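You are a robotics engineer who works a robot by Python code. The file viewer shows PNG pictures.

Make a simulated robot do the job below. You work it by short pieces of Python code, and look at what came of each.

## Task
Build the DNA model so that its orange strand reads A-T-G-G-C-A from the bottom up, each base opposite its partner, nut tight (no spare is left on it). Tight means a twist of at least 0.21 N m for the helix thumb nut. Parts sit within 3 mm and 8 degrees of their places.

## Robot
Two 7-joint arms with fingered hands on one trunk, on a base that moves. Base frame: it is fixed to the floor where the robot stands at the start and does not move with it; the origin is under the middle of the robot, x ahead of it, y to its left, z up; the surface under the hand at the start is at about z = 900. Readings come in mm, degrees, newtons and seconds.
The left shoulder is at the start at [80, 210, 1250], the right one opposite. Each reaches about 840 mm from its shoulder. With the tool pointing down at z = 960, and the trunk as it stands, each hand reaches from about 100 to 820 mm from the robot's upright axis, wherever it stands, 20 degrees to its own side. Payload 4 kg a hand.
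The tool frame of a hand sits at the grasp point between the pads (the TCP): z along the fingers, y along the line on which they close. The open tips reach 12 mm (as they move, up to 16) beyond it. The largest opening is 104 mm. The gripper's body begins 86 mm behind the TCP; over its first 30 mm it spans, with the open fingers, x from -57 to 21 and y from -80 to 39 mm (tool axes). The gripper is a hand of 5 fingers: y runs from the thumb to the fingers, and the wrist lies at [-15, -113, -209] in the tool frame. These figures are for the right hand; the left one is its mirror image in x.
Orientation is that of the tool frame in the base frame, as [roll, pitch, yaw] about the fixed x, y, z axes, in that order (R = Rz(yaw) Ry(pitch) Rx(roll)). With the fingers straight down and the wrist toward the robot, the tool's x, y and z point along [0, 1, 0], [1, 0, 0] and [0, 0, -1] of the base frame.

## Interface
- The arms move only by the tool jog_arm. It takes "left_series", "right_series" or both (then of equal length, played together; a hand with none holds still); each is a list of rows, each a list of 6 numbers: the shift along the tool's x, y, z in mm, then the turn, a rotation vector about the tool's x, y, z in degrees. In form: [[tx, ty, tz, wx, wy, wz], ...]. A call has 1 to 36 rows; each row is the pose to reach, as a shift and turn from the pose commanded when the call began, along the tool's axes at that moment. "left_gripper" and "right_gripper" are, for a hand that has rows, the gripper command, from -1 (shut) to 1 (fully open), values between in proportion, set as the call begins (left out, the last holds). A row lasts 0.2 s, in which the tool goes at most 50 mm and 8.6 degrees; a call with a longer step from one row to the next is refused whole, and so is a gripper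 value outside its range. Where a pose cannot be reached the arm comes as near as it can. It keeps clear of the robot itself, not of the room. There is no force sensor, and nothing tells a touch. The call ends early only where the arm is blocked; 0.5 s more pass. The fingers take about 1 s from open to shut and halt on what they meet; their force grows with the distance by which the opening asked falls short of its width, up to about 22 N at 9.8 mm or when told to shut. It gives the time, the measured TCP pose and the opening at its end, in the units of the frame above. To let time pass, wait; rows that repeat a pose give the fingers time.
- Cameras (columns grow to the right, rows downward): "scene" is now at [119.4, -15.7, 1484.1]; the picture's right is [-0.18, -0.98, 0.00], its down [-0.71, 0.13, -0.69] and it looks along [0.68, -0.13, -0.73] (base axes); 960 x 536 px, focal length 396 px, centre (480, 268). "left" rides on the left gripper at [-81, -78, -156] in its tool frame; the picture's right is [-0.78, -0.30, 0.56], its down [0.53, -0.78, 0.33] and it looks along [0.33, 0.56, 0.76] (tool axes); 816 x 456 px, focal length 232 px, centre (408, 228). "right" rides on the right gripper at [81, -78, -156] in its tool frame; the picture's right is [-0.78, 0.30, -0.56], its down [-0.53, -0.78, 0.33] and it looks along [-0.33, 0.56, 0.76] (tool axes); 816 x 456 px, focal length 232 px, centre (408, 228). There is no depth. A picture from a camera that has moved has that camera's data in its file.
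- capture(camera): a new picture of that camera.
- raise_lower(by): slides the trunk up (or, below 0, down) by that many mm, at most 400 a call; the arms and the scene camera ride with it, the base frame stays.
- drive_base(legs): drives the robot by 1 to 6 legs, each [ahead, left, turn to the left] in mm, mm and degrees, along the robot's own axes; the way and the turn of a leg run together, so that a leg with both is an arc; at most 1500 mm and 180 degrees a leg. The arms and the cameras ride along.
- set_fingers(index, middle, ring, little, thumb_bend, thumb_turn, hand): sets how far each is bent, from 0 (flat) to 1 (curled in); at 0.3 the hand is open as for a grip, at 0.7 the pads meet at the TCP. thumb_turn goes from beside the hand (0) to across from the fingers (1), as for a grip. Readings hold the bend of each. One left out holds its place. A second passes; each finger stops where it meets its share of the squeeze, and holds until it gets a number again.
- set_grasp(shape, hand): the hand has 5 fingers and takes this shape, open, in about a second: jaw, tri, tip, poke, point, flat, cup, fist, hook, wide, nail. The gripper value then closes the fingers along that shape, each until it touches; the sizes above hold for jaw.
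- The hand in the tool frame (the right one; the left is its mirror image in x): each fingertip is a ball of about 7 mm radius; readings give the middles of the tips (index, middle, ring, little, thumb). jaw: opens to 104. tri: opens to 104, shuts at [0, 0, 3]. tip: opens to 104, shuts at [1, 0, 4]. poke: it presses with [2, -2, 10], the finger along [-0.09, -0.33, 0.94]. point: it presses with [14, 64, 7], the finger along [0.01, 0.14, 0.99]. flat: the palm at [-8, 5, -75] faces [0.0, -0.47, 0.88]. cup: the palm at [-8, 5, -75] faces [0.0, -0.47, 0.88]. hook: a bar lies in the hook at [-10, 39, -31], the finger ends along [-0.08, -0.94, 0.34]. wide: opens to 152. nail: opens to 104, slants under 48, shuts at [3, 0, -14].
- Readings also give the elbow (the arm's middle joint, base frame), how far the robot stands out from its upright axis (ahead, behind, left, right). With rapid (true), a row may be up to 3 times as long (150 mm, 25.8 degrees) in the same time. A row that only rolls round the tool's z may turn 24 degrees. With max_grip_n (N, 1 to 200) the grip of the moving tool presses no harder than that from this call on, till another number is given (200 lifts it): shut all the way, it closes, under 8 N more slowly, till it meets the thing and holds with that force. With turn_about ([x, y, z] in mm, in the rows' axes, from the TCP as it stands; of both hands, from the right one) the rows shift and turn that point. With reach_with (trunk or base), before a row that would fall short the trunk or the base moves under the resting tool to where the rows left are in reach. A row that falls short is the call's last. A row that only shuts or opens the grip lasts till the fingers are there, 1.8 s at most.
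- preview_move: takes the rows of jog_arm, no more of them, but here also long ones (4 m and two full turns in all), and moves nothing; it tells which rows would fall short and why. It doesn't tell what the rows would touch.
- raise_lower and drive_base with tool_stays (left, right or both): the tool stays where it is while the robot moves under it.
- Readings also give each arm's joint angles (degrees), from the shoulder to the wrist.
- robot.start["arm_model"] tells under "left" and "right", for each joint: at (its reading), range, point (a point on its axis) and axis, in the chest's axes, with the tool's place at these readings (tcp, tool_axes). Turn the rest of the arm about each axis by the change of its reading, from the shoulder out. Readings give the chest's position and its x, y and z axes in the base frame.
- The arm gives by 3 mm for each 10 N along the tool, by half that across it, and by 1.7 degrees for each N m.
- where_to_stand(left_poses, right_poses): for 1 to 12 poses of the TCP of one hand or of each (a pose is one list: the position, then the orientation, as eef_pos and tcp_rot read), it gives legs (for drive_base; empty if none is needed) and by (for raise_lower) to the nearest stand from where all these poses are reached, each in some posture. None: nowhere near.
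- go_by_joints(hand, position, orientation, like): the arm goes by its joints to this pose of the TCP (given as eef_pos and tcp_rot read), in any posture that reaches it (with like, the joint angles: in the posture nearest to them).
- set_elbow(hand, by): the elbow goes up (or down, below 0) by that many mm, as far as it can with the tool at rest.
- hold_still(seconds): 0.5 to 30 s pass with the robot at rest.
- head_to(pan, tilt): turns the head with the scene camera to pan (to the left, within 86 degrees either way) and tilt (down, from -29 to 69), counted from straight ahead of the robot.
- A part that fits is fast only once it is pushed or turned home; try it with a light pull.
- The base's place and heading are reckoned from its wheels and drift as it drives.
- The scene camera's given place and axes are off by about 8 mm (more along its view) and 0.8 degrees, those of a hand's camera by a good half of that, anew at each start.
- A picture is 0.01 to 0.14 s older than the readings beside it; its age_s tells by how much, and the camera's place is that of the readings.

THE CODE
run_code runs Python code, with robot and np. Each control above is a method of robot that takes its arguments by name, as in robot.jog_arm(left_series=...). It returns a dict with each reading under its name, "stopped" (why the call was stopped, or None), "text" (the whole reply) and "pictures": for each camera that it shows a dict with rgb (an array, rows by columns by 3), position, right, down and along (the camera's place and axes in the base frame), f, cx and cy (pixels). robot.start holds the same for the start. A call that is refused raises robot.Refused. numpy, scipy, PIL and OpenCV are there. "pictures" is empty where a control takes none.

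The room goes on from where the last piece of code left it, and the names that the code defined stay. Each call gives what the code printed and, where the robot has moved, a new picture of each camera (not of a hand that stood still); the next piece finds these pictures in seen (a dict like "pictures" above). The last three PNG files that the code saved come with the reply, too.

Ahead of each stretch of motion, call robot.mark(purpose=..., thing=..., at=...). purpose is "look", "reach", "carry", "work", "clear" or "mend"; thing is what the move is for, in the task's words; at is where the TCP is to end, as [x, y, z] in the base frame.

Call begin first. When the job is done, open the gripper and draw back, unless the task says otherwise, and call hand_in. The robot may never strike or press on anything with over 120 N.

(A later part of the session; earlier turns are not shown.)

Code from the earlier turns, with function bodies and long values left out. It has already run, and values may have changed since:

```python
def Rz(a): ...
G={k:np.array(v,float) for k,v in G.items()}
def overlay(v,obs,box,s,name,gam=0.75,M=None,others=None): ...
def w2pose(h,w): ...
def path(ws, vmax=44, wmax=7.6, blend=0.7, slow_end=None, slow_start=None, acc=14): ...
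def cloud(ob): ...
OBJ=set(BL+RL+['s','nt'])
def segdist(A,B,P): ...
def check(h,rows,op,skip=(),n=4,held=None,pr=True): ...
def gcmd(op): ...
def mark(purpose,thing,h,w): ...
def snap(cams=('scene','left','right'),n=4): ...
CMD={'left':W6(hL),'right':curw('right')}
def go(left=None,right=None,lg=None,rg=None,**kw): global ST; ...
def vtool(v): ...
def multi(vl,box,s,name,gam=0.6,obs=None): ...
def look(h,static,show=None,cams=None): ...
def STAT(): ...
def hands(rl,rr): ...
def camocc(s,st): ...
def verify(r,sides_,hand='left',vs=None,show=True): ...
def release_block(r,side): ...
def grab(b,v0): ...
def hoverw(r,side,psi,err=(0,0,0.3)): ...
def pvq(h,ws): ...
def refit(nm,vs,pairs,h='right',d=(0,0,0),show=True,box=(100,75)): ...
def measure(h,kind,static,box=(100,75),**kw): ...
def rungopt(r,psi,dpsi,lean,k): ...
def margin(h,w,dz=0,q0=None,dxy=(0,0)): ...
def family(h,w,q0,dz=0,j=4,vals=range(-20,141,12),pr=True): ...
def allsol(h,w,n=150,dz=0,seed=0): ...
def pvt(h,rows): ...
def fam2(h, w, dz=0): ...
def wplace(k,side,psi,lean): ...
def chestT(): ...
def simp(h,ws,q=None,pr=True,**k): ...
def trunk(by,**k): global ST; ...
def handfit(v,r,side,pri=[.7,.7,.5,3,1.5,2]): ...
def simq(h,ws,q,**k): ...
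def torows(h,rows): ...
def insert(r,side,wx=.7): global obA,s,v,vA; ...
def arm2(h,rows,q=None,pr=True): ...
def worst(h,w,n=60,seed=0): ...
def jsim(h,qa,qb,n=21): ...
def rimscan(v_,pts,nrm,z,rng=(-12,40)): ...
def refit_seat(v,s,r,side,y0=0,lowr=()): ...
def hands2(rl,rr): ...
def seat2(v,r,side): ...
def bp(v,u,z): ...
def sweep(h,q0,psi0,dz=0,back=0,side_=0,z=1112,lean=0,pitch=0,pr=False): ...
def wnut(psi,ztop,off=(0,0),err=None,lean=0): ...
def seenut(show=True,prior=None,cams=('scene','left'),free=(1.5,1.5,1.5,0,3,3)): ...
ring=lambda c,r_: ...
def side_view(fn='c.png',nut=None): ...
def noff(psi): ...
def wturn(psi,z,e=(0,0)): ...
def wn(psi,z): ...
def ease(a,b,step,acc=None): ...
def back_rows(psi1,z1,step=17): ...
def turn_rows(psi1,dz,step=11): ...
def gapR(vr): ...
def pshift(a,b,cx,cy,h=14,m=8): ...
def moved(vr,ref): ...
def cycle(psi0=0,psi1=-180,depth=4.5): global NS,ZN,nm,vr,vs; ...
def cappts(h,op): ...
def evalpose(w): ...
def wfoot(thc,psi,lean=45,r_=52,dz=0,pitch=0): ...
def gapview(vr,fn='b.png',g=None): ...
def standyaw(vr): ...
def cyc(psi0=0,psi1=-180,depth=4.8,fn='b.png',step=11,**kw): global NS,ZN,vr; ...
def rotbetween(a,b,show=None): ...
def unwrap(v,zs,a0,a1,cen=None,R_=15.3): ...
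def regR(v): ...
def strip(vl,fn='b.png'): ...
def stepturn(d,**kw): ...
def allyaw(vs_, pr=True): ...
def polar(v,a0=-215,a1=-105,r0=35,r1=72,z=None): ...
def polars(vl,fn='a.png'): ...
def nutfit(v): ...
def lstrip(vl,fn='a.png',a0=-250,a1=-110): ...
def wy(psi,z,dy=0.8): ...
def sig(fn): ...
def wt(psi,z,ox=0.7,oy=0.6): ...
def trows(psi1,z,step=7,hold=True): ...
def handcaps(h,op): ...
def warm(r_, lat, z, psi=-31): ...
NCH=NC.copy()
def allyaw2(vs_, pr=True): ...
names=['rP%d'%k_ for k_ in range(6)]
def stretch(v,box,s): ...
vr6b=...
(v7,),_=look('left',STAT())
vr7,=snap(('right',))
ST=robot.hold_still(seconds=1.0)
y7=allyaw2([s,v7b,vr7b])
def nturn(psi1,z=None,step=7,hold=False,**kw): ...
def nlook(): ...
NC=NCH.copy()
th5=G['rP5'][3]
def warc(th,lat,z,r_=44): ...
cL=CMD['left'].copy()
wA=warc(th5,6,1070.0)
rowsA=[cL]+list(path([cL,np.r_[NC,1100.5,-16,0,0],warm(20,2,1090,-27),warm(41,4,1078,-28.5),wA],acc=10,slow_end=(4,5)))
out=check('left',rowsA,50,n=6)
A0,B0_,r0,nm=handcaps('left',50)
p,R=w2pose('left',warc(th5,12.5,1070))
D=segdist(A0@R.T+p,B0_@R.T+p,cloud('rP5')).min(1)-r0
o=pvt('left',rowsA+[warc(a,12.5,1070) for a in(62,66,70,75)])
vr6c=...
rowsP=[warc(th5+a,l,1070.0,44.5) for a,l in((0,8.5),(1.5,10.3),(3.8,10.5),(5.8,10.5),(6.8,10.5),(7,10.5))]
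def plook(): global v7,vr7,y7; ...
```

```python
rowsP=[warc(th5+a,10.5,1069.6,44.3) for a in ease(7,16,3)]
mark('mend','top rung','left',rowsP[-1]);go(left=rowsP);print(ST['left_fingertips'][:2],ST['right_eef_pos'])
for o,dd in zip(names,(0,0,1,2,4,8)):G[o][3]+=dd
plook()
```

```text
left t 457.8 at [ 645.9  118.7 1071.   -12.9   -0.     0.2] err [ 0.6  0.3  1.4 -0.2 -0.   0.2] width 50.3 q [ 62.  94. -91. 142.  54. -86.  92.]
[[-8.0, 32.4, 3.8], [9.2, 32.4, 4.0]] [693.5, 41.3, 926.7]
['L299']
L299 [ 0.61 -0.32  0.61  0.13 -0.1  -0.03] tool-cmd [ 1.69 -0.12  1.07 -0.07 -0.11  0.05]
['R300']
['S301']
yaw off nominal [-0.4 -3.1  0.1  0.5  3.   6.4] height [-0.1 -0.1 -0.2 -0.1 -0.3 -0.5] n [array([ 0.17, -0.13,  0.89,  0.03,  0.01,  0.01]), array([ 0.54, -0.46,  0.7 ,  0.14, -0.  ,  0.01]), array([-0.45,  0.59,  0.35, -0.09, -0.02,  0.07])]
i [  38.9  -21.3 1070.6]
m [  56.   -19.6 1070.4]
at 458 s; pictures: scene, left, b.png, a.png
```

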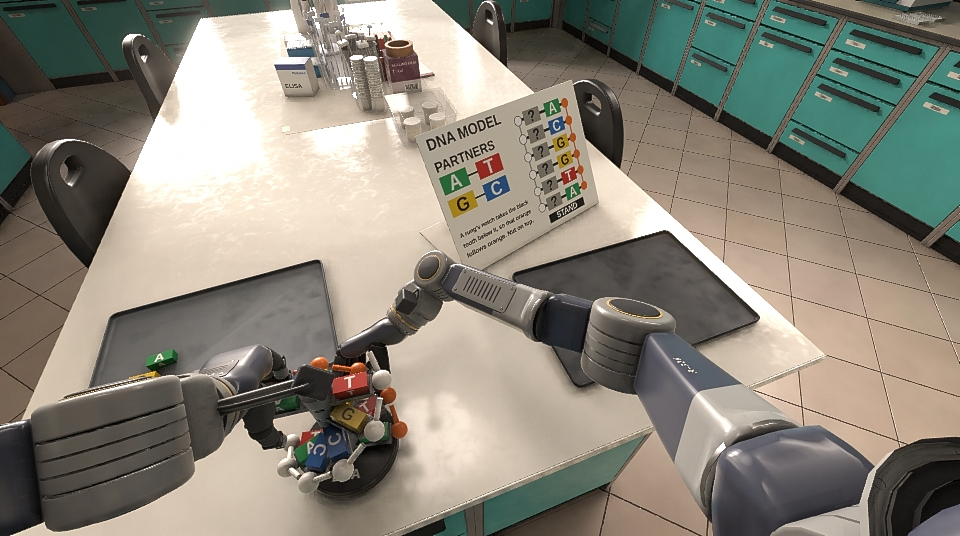

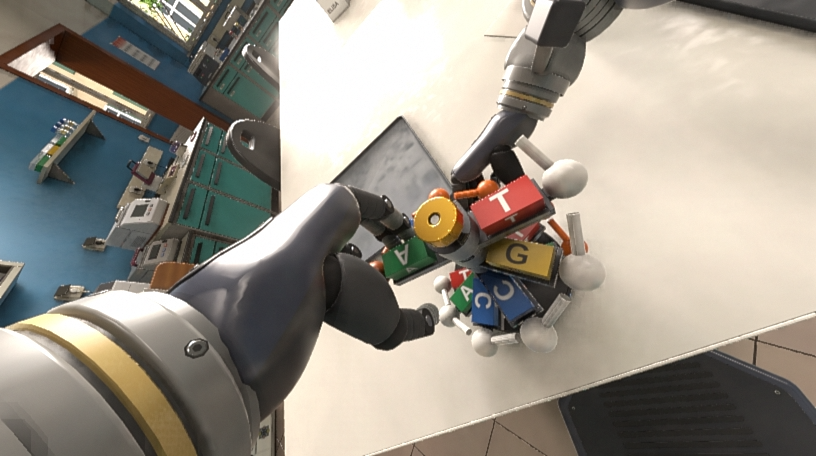

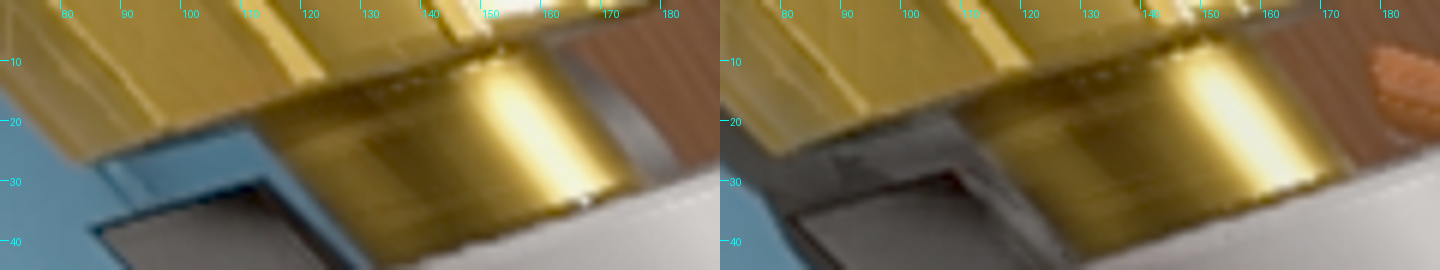

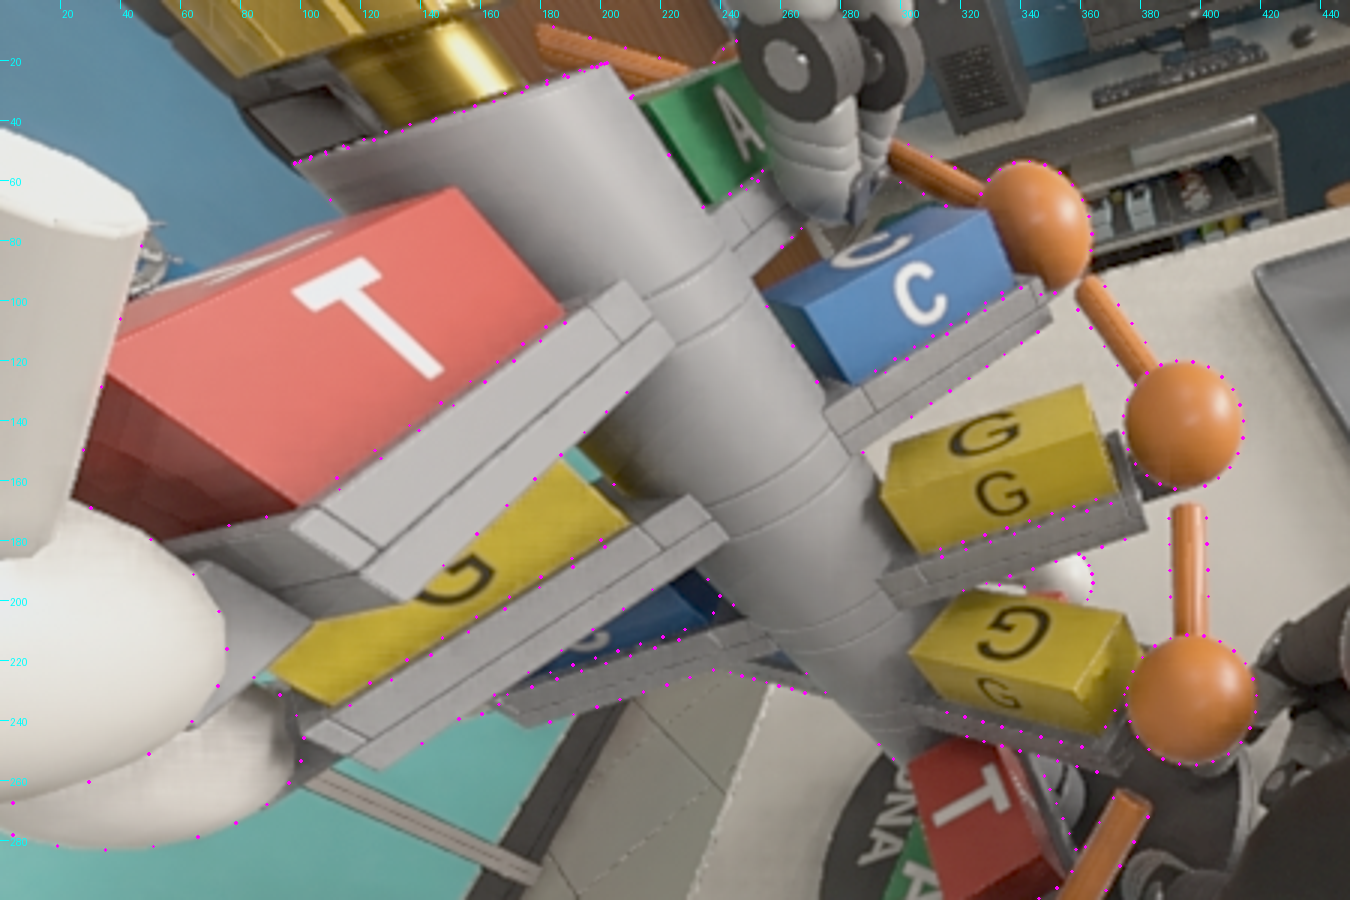

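```python
thA=th5+16;cL=CMD['left'].copy()
pre=[cL,warc(thA-3,6,1071),np.r_[NC+(Rz(thA-4)@[30,2,0])[:2],1089,-17,0,0]]
NC=np.array([645.3,73.0]);w2=wt(-20,1102.8,.5,.5)
rows=path(pre+[wt(-19,1103,.5,.5)+np.r_[(Rz(thA-4)@[9,0,0])[:2],0,0,0,0],w2],acc=10);print(np.round(rows,1))
out=check('left',rows[1:],50,n=5);o=pvt('left',rows);print(o)
if 'every row is in reach' in o[0] and out[0][1][0]>2:
    mark('mend','thumb nut','left',w2);go(left=rows);HL=[];HIST=[vr6c];nlook()
```

```text
[[ 647.8  117.7 1070.1  -13.9    0.     0. ]
 [ 651.8  110.4 1078.7  -16.3    0.     0. ]
 [ 650.1   93.2 1094.8  -17.8    0.     0. ]
 [ 646.8   79.1 1102.5  -19.3    0.     0. ]
 [ 644.7   72.7 1102.8  -20.     0.     0. ]]
left 4 rows; near: [('nut', (8.5, 'ttip', 3)), ('rP5', (9.9, 'mtip', 0)), ('bP5o', (10.6, 'mtip', 0)), ('bP4o', (13.5, 'itip', 0)), ('rP4', (15.2, 'mtip', 0))] ; ik err 0.1 0.0 q [ 52.  98. -83. 136.  64. -87.  88.]
({'every row is in reach': ''}, 5)
left t 459.3 at [ 644.7   73.4 1103.   -20.1    0.2   -0.1] err [ 0.   0.7  0.2 -0.1  0.2 -0.1] width 49.9 q [ 52.  98. -83. 137.  63. -87.  88.]
['L302']
L302 [ 0.63 -0.49  0.05 -0.07  0.1   0.21] tool-cmd [ 0.86  0.34 -0.04  0.09  0.19  0.05]
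['R303']
['S304']
yaws [-0.5 -3.1 -0.1  0.2  2.7  6.2] h5 -0.27 nut in tool [-0.5 -1.1 -2. ]
at 459 s; pictures: scene, left, a.png, b.png
```

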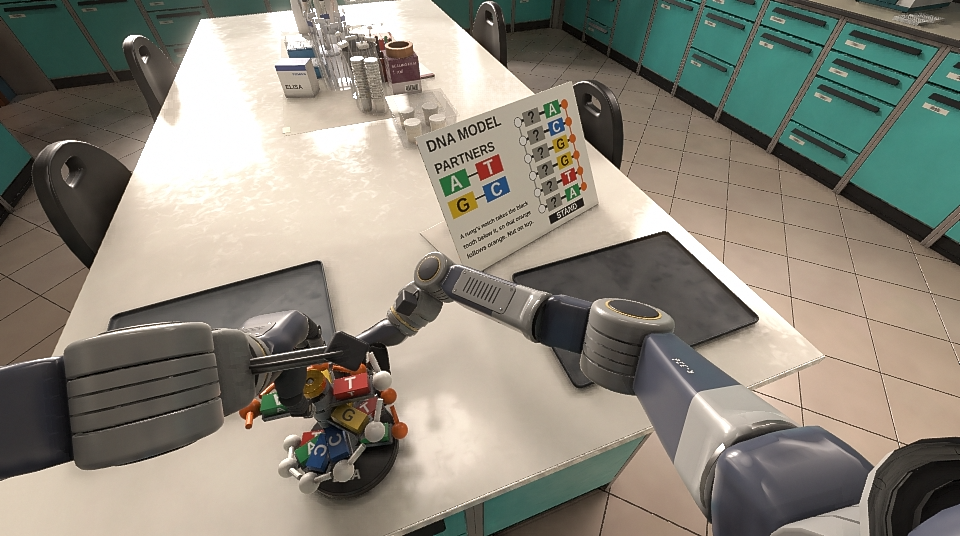

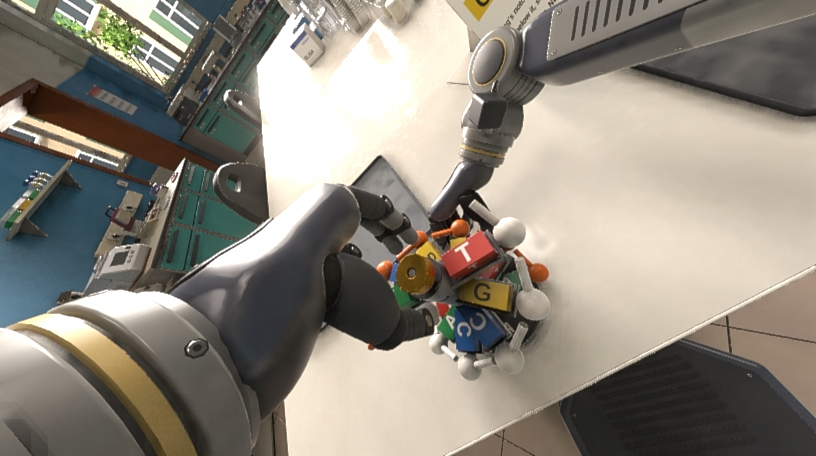

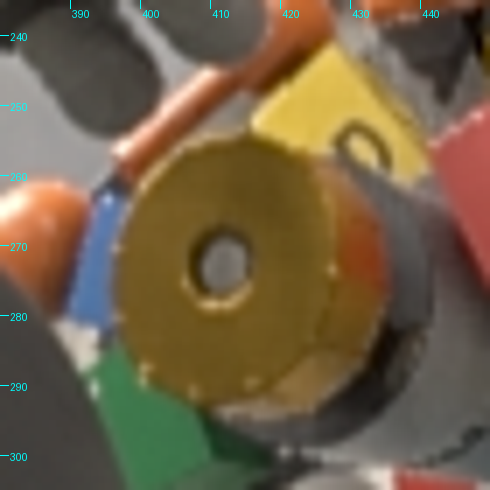

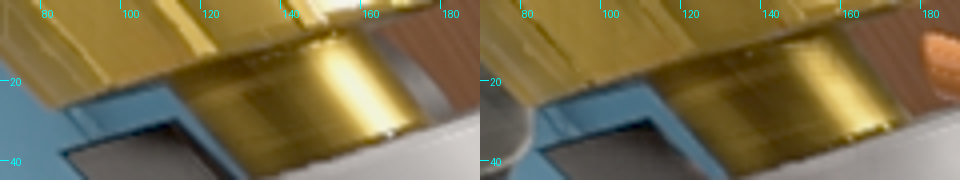

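```python
NC=np.array([645.6,74.0]);PURP='work'
nturn(-77,1102.3,step=10,hold=True,lg=-1,max_grip_n=10);nlook()
```

```text
left t 462.6 at [ 644.9   73.  1103.2  -76.9   -0.1   -0.3] err [-0.1 -1.4  0.9  0.1 -0.1 -0.3] width 20.8 q [ 71.  87. -80. 125.  94. -63.  -1.]
[[-8.7, 18.7, 3.7], [9.5, 17.1, 4.2]] [-1.7, -20.1, 2.9] [0.61, 0.62, 1.0, 1.0, 0.61, 1.0]
['L305']
L305 [ 1.17  0.27  0.42 -0.11  0.23  0.72] tool-cmd [ 0.95 -0.97  1.07  0.93  0.21 -0.43]
['R306']
['S307']
yaws [-0.7 -3.5 -0.5 -0.2  2.2  5.6] h5 -0.39 nut in tool [-1.5 -0.2 -1.6]
at 463 s; pictures: scene, left, a.png, b.png
```

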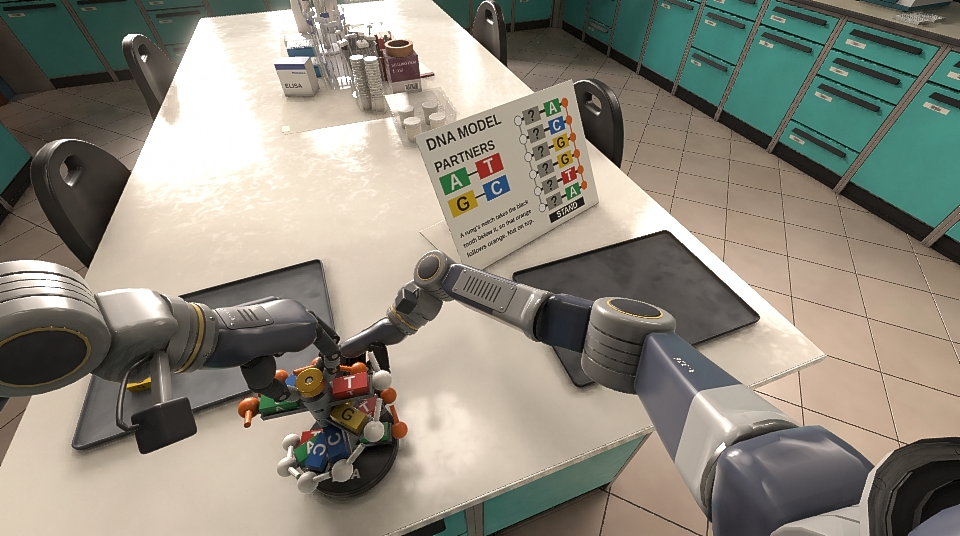

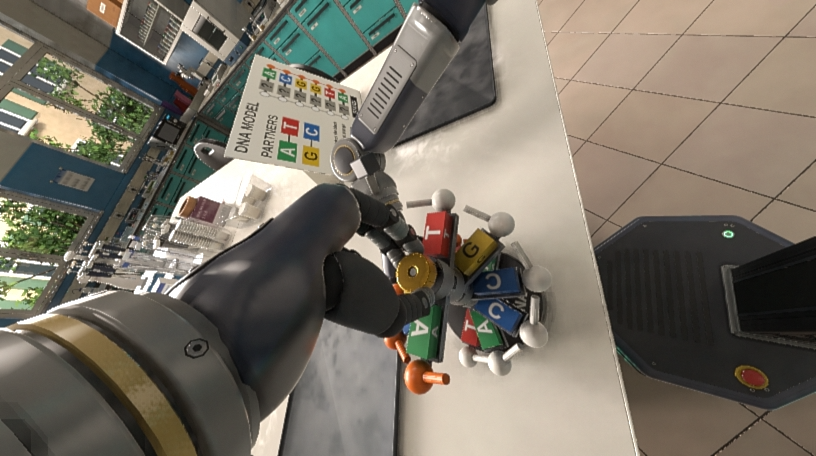

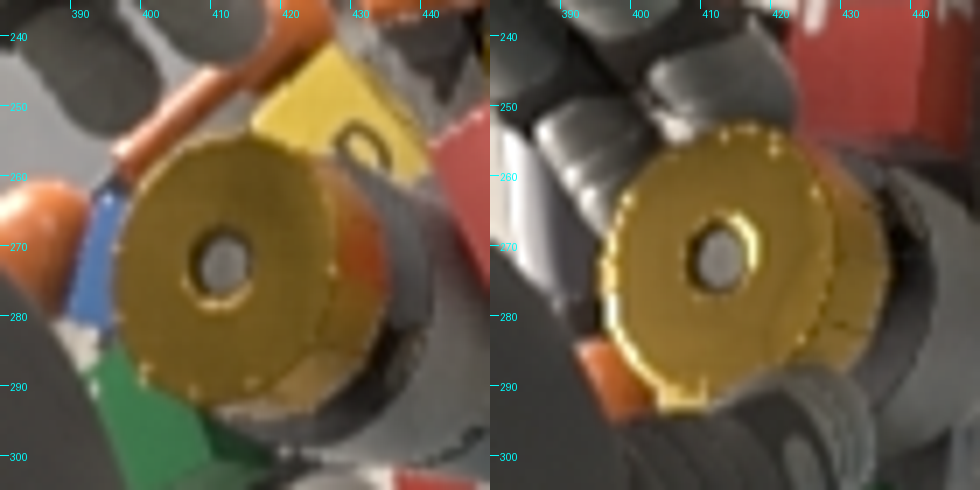

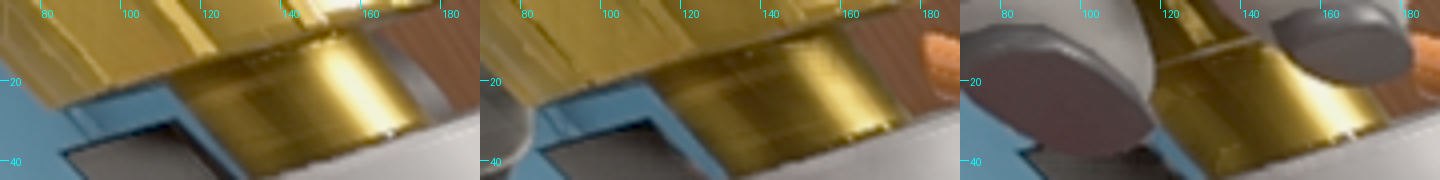

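```python
c=CMD['left'].copy();NC=np.array([645.3,73.8])
rows=[c]+[wt(a,1102.0,.5,.5) for a in ease(-77,-38,13)];mark('reach','thumb nut','left',rows[-1]);go(left=rows,lg=gcmd(46),max_grip_n=200)
nlook();p_,R_=vtool(HL[-1]);e_=R_.T@(G['nX'][:3]-p_)
if abs(e_[0])<1.8 and abs(e_[1])<1.8:
    NC=np.array([645.0,74.2]);nturn(-60,1101.9,step=7,hold=True,lg=-1,max_grip_n=15);nlook()
```

```text
left t 465.1 at [ 644.4   73.1 1102.4  -37.9    0.1   -0. ] err [-0.2 -0.6  0.4  0.1  0.1 -0. ] width 46.1 q [ 63.  96. -82. 136.  68. -72.  63.]
['L308']
L308 [ 0.29  0.18  0.01  0.17 -0.   -0.13] tool-cmd [ 0.01  0.14  0.18 -0.07 -0.01  0.09]
['R309']
['S310']
yaws [-0.6 -3.4 -0.4 -0.1  2.4  5.7] h5 -0.36 nut in tool [-0.7  0.1 -2.7]
left t 467.7 at [ 645.1   73.9 1102.5  -59.8    0.1   -0.2] err [ 0.8 -0.5  0.6  0.2  0.1 -0.2] width 22.6 q [ 71.  92. -81. 132.  81. -61.  27.]
[[-8.5, 19.2, 3.8], [9.0, 16.6, 3.3]] [-1.2, -18.9, 3.3] [0.61, 0.62, 1.0, 1.0, 0.61, 1.0]
['L311']
L311 [ 0.61 -0.12 -0.   -0.03  0.06  0.92] tool-cmd [ 1.42 -0.49  0.38  1.14  0.12 -0.16]
['R312']
['S313']
yaws [-0.9 -3.7 -0.8 -0.4  1.7  5.1] h5 -0.3 nut in tool [-1.6  0.3 -2.6]
at 468 s; pictures: scene, left, a.png, b.png
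```

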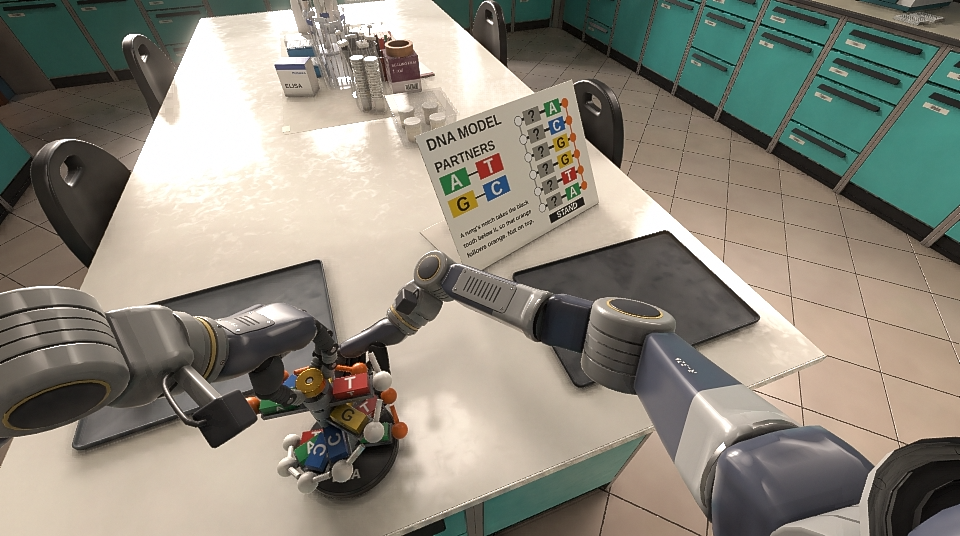

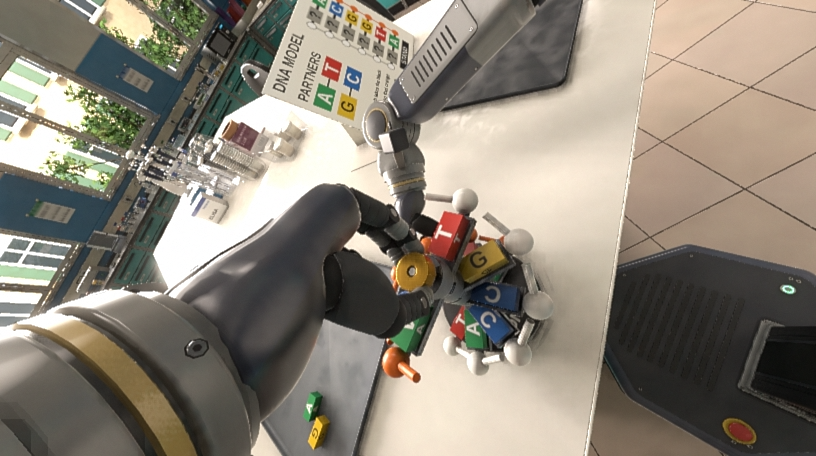

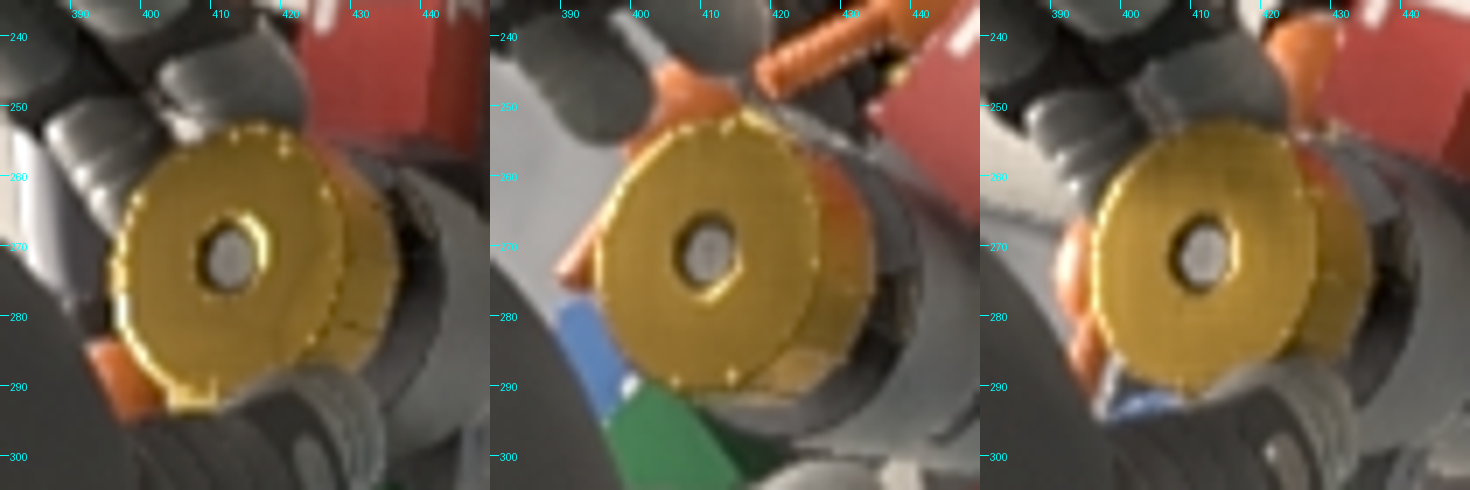

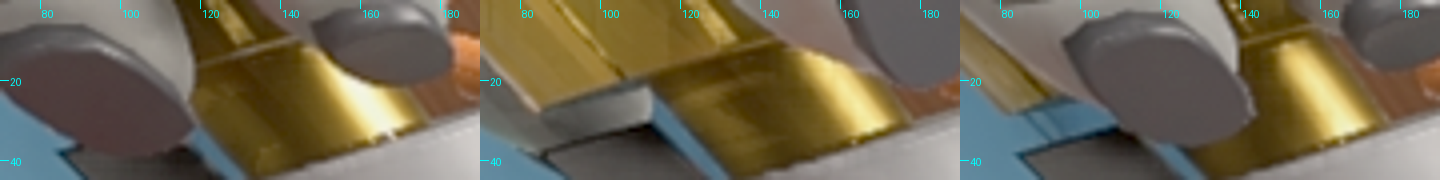

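```python
NC=np.array([644.3,74.2]);nturn(-80,1101.8,step=6);nlook()
```

```text
left t 468.9 at [ 645.2   73.8 1102.4  -79.6   -0.2   -0.4] err [ 1.5 -0.8  0.6  0.4 -0.2 -0.4] width 22.6 q [ 71.  88. -80. 125.  96. -62.  -5.]
[[-8.5, 19.2, 3.8], [9.4, 17.5, 2.8]] [-1.2, -18.9, 3.3] [0.61, 0.62, 1.0, 1.0, 0.6, 1.0]
['L314']
L314 [ 0.95 -0.18 -0.13 -0.11  0.07  0.61] tool-cmd [ 1.79 -0.81  0.6   1.01 -0.06 -0.45]
['R315']
['S316']
yaws [-1.  -3.8 -1.  -0.7  1.3  4.4] h5 -0.32 nut in tool [-1.1  0.1 -2.5]
at 469 s; pictures: scene, left, a.png, b.png
```

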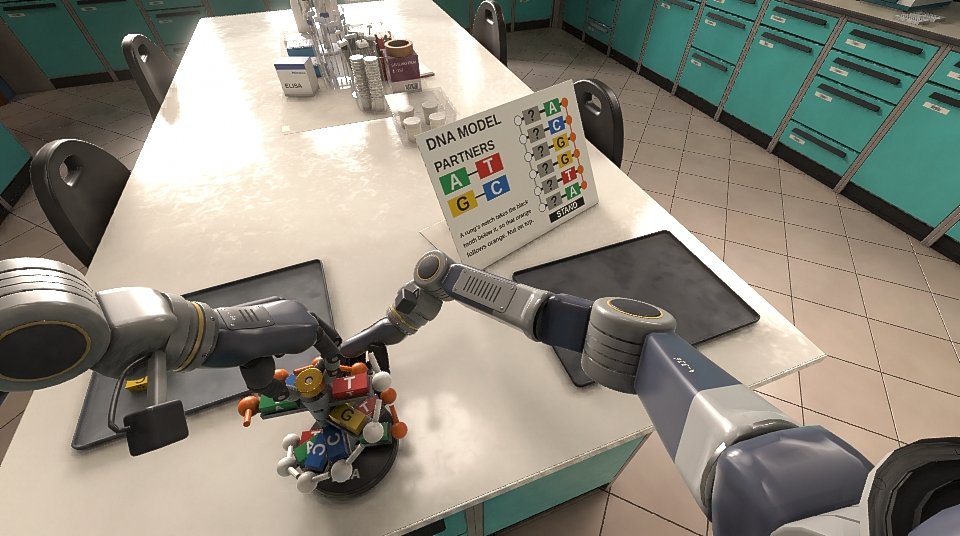

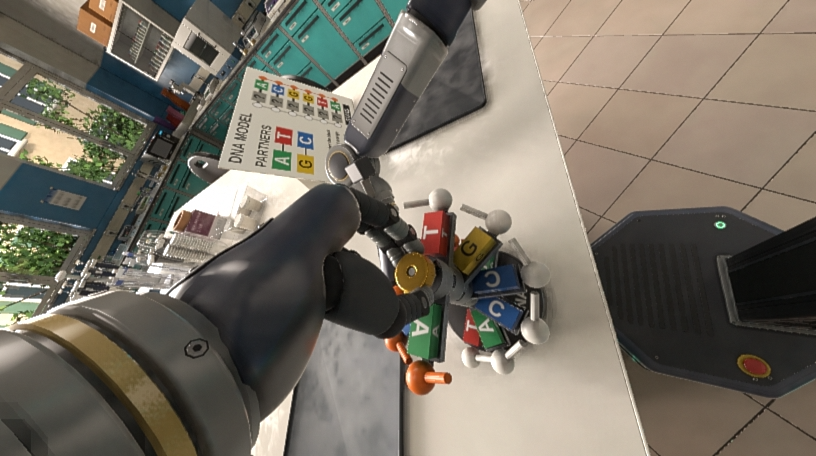

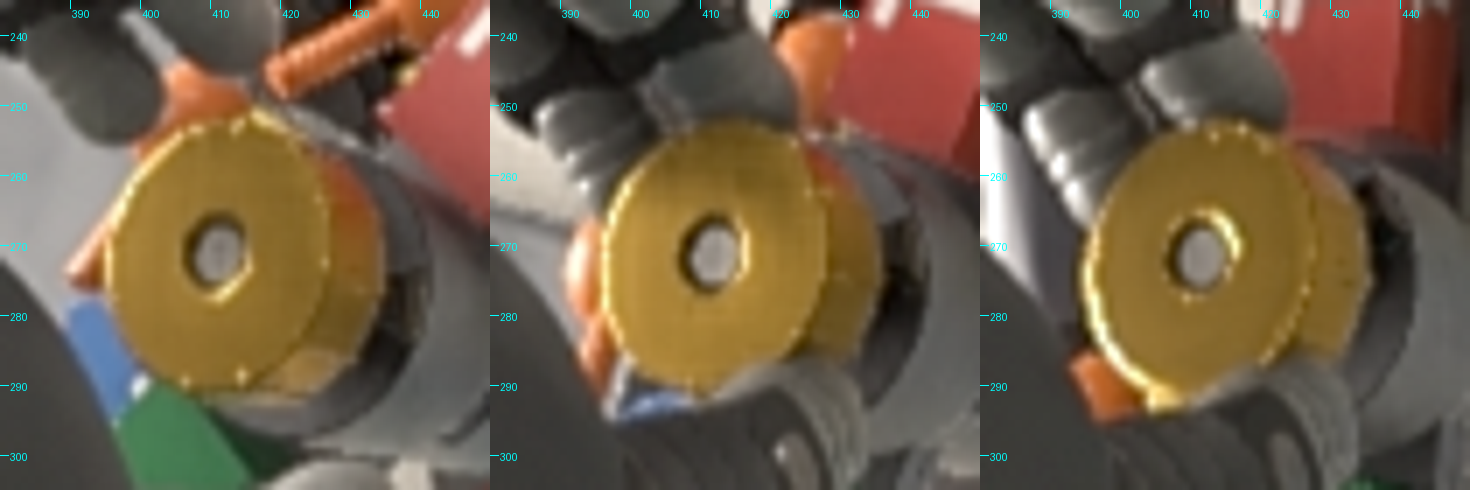

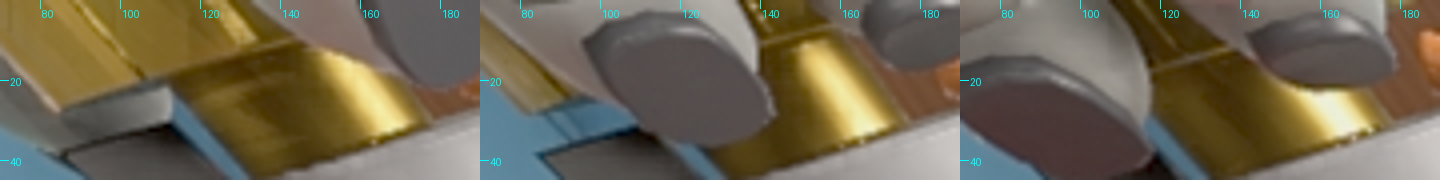

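```python
NC=np.array([644.0,74.3]);nturn(-100,1101.7,step=5);nlook()
```

```text
left t 470.7 at [ 645.    73.7 1101.3  -99.8   -0.5   -0.3] err [ 1.4 -1.2 -0.4  0.2 -0.5 -0.3] width 22.3 q [ 68.  84. -79. 116. 108. -70. -31.]
[[-8.5, 19.2, 3.8], [9.4, 17.5, 2.8]] [-0.5, -18.9, 2.9] [0.61, 0.62, 1.0, 1.0, 0.61, 1.0]
['L317']
L317 [1.16 0.29 0.6  0.25 0.19 0.57] tool-cmd [ 1.55 -1.28  0.7   0.71 -0.11 -0.27]
['R318']
['S319']
yaws [-1.  -4.  -1.3 -1.1  1.   4. ] h5 -0.46 nut in tool [-0.9 -0.4 -2.6]
at 471 s; pictures: scene, left, a.png, b.png
```

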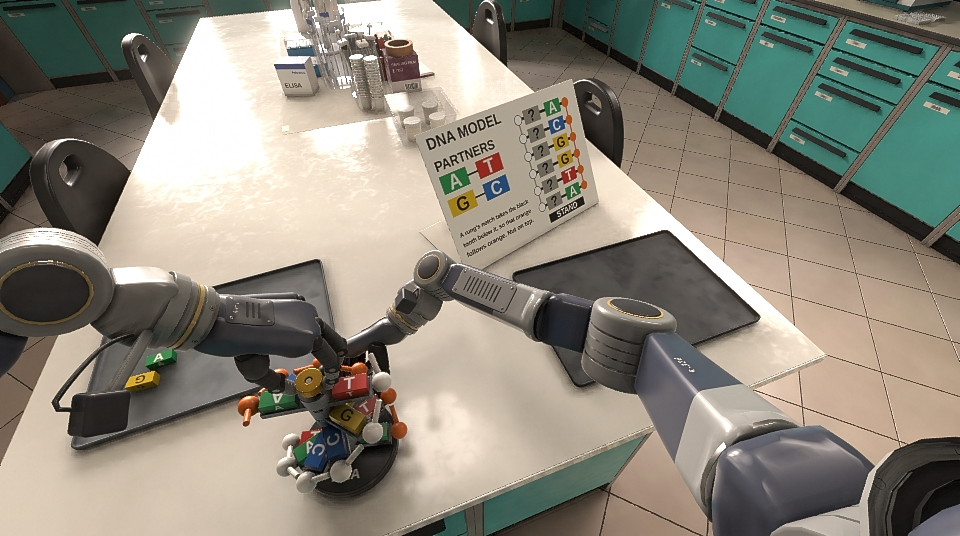

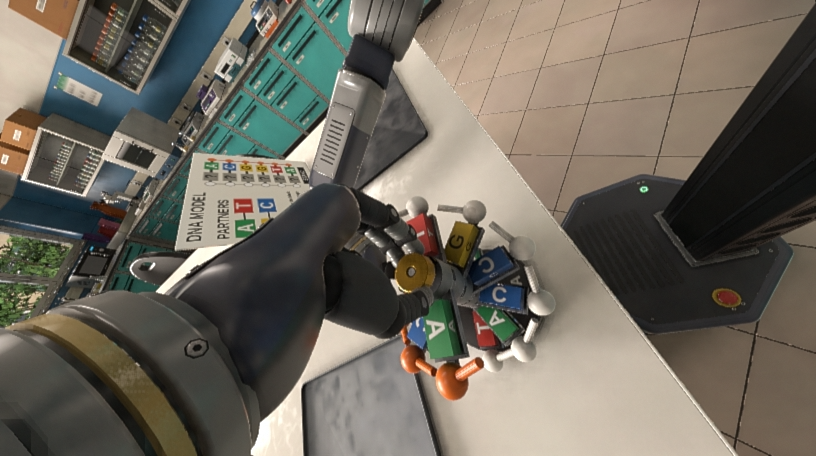

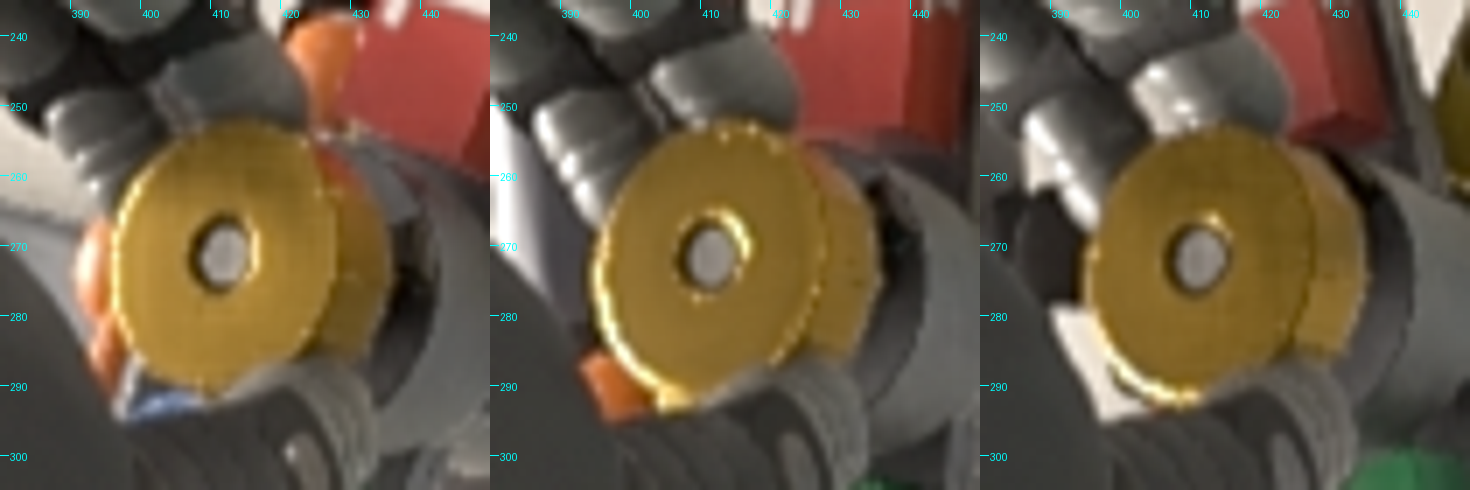

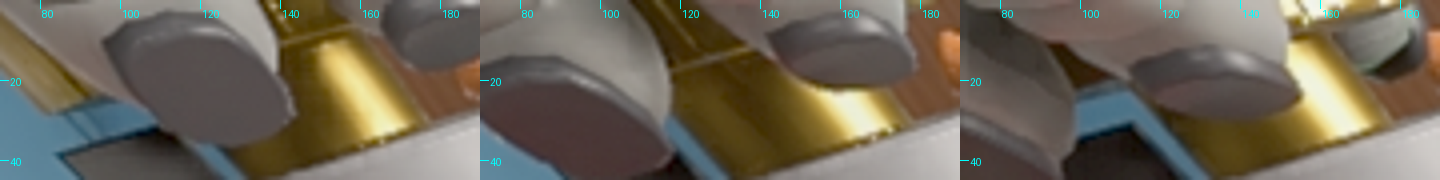

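```python
NC=np.array([643.8,74.6]);nturn(-118,1101.9,step=5);nlook()
```

```text
left t 472.0 at [ 645.2   73.3 1101.4 -117.5   -0.4   -0.3] err [ 1.6 -1.9 -0.5  0.5 -0.4 -0.3] width 22.0 q [ 62.  83. -77. 109. 115. -79. -49.]
[[-9.0, 18.5, 3.6], [9.4, 17.5, 2.8]] [-1.5, -20.1, 2.8] [0.61, 0.63, 1.0, 1.0, 0.61, 1.0]
['L320']
L320 [ 0.02  0.12  0.4  -0.17  0.41  0.94] tool-cmd [ 1.46 -1.98  0.66  1.47 -0.18 -0.68]
['R321']
['S322']
yaws [-1.1 -4.3 -1.7 -1.4  0.5  3.6] h5 -0.48 nut in tool [-0.9 -0.3 -2.3]
at 472 s; pictures: scene, left, a.png, b.png
```

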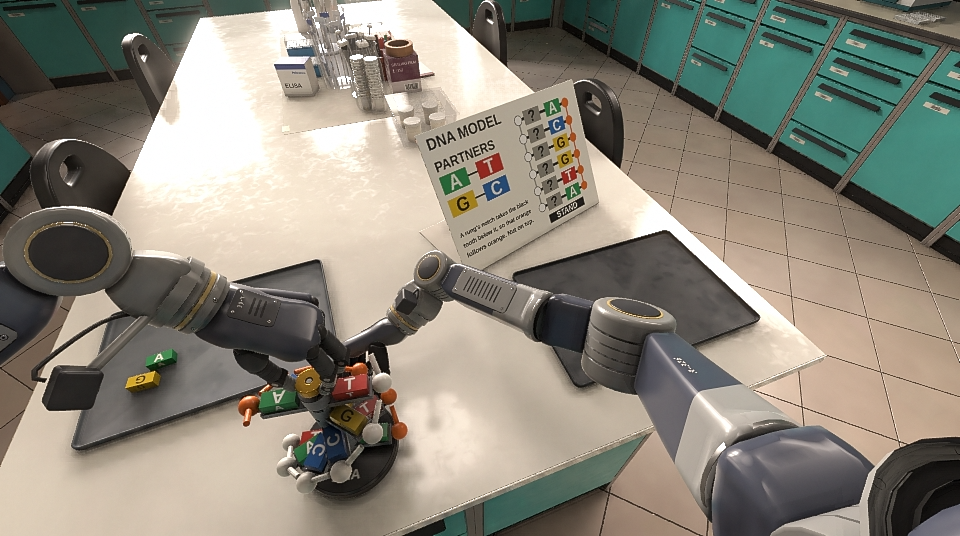

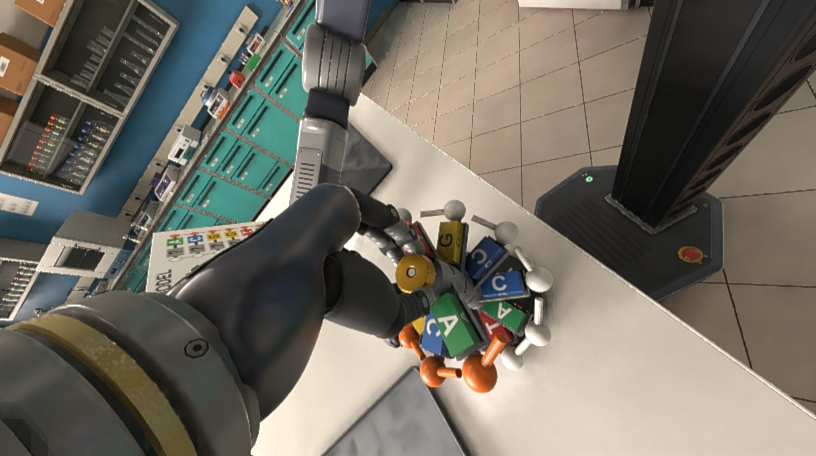

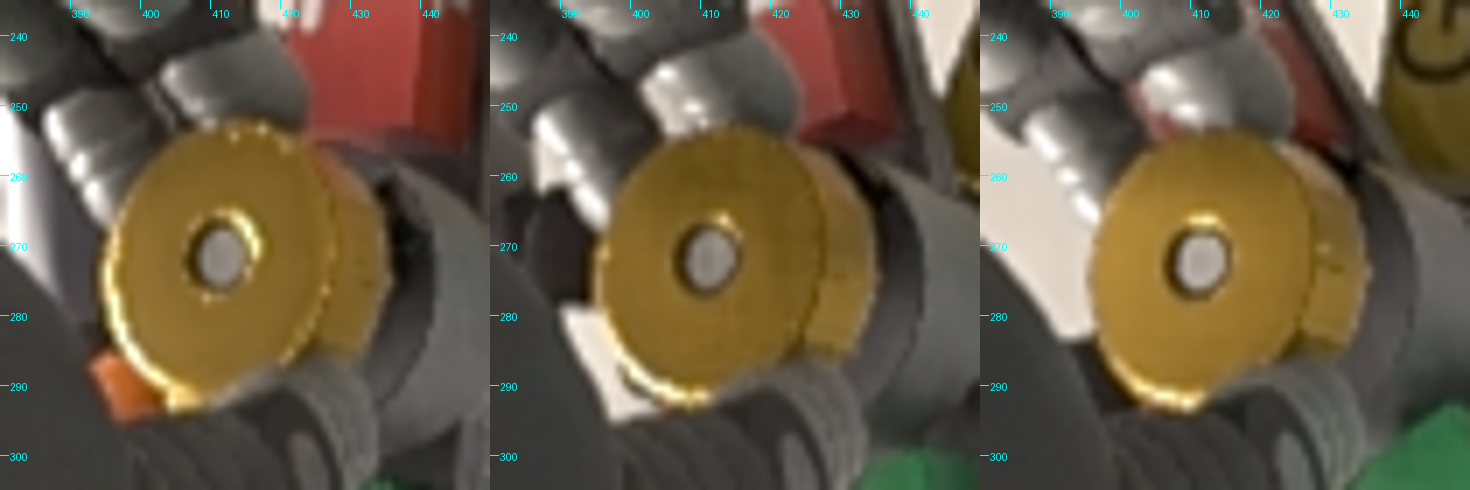

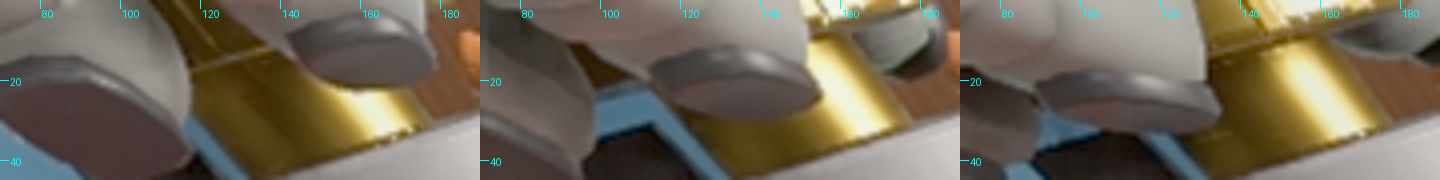

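```python
NC=np.array([644.0,74.8]);nturn(-138,1102.3,step=5);nlook()
```

```text
left t 473.7 at [ 644.    75.3 1103.4 -137.7   -0.1   -0.2] err [-0.  -0.2  1.1  0.3 -0.1 -0.2] width 18.3 q [ 54.  82. -77. 101. 119. -90. -66.]
[[-8.9, 13.7, 3.1], [9.6, 15.3, 3.9]] [-0.3, -15.5, 1.9] [0.66, 0.64, 1.0, 1.0, 0.62, 1.0]
['L323']
L323 [ 0.73  0.39  1.13 -0.06  0.27  0.88] tool-cmd [ 0.51 -0.22  2.1   1.23 -0.08 -0.48]
['R324']
['S325']
yaws [-1.4 -5.4 -3.7 -3.4 -2.6 -0.6] h5 -0.67 nut in tool [ 0.7  0.2 -1.3]
at 474 s; pictures: scene, left, a.png, b.png
```

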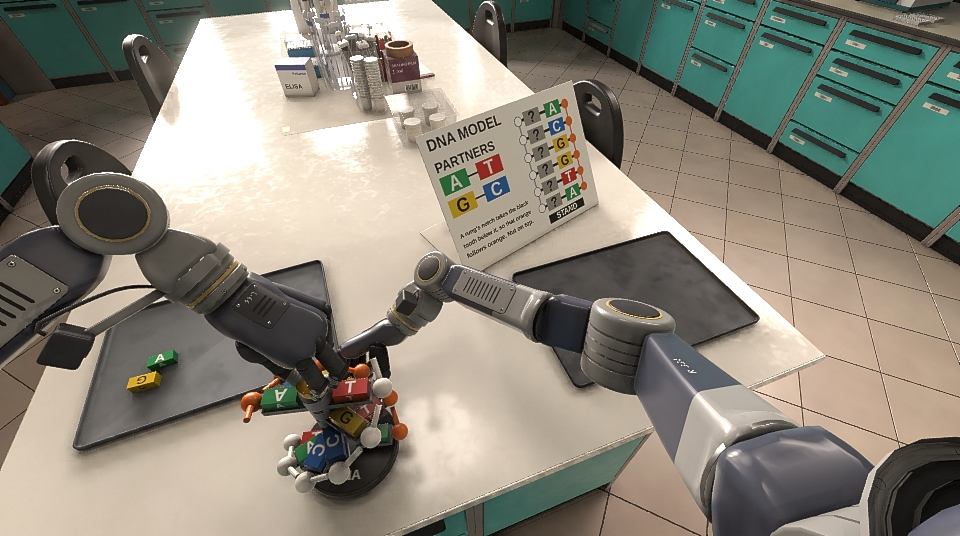

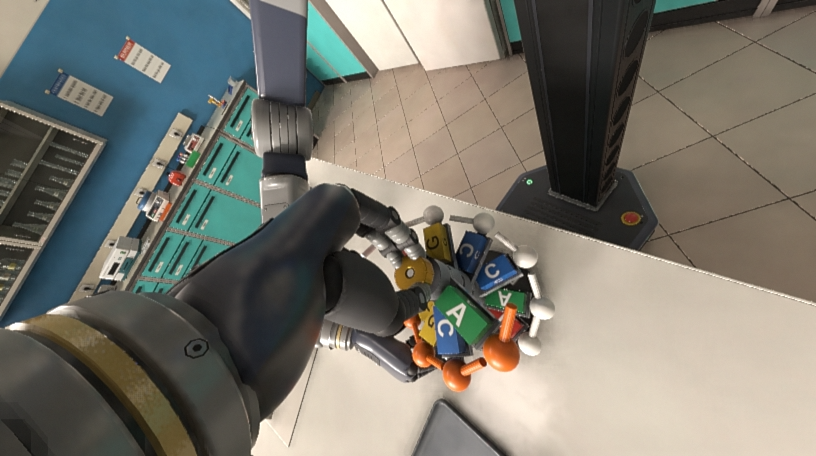

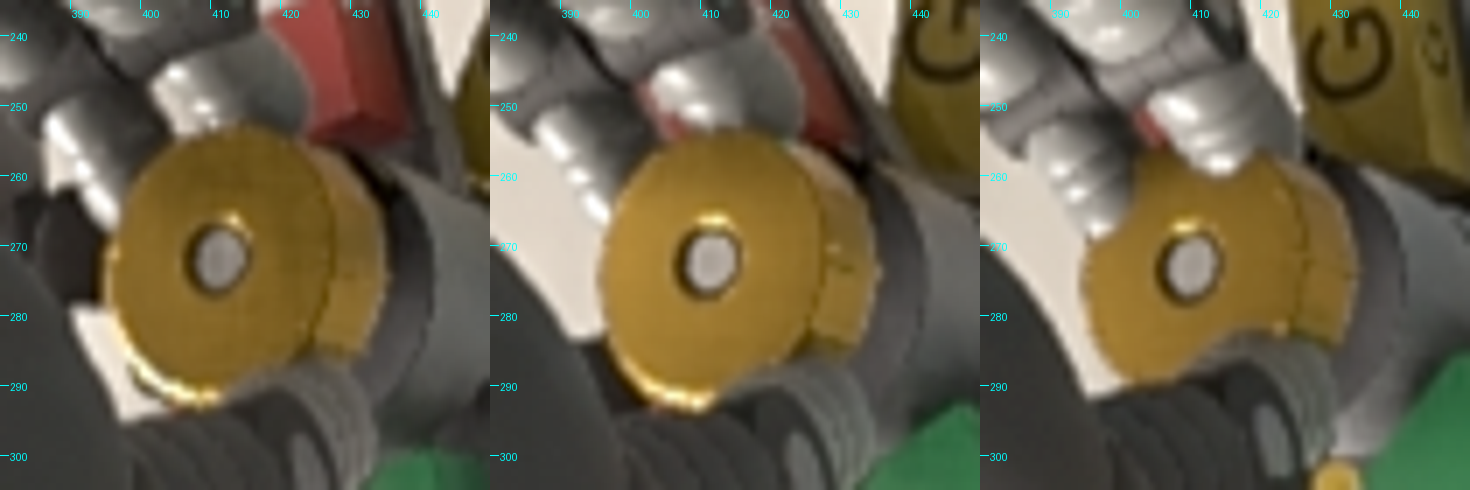

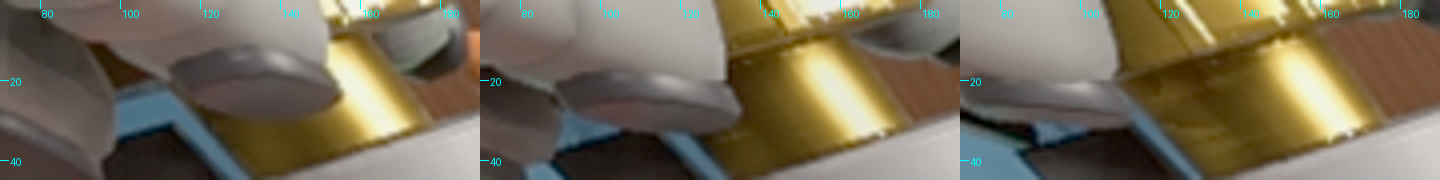

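```python
c=CMD['left'].copy();NCe=NC.copy();NC0=np.array([645.0,73.6]);ps=ease(-138,-40,16);rows=[c]
for a in ps:
    f=(a+138)/98;NC=NCe*(1-f)+NC0*f;rows.append(wt(a,1102.6-0.7*f**3,.5,.5))
mark('reach','thumb nut','left',rows[-1]);go(left=rows,lg=gcmd(46),max_grip_n=200)
nlook();p_,R_=vtool(HL[-1]);e_=R_.T@(G['nX'][:3]-p_)
```

```text
left t 476.9 at [ 644.7   73.1 1103.   -40.     0.1   -0.2] err [ 0.4 -0.4  1.1  0.   0.1 -0.2] width 45.1 q [ 64.  99. -82. 136.  70. -68.  61.]
['L326']
L326 [ 0.58 -0.8  -0.45 -0.04  0.12  0.29] tool-cmd [ 0.57 -1.07  0.83  0.3   0.09 -0.02]
['R327']
['S328']
yaws [-1.5 -5.5 -4.  -3.7 -3.  -1.2] h5 -0.63 nut in tool [ 0.2 -1.2 -2.1]
at 477 s; pictures: scene, left, a.png, b.png
```

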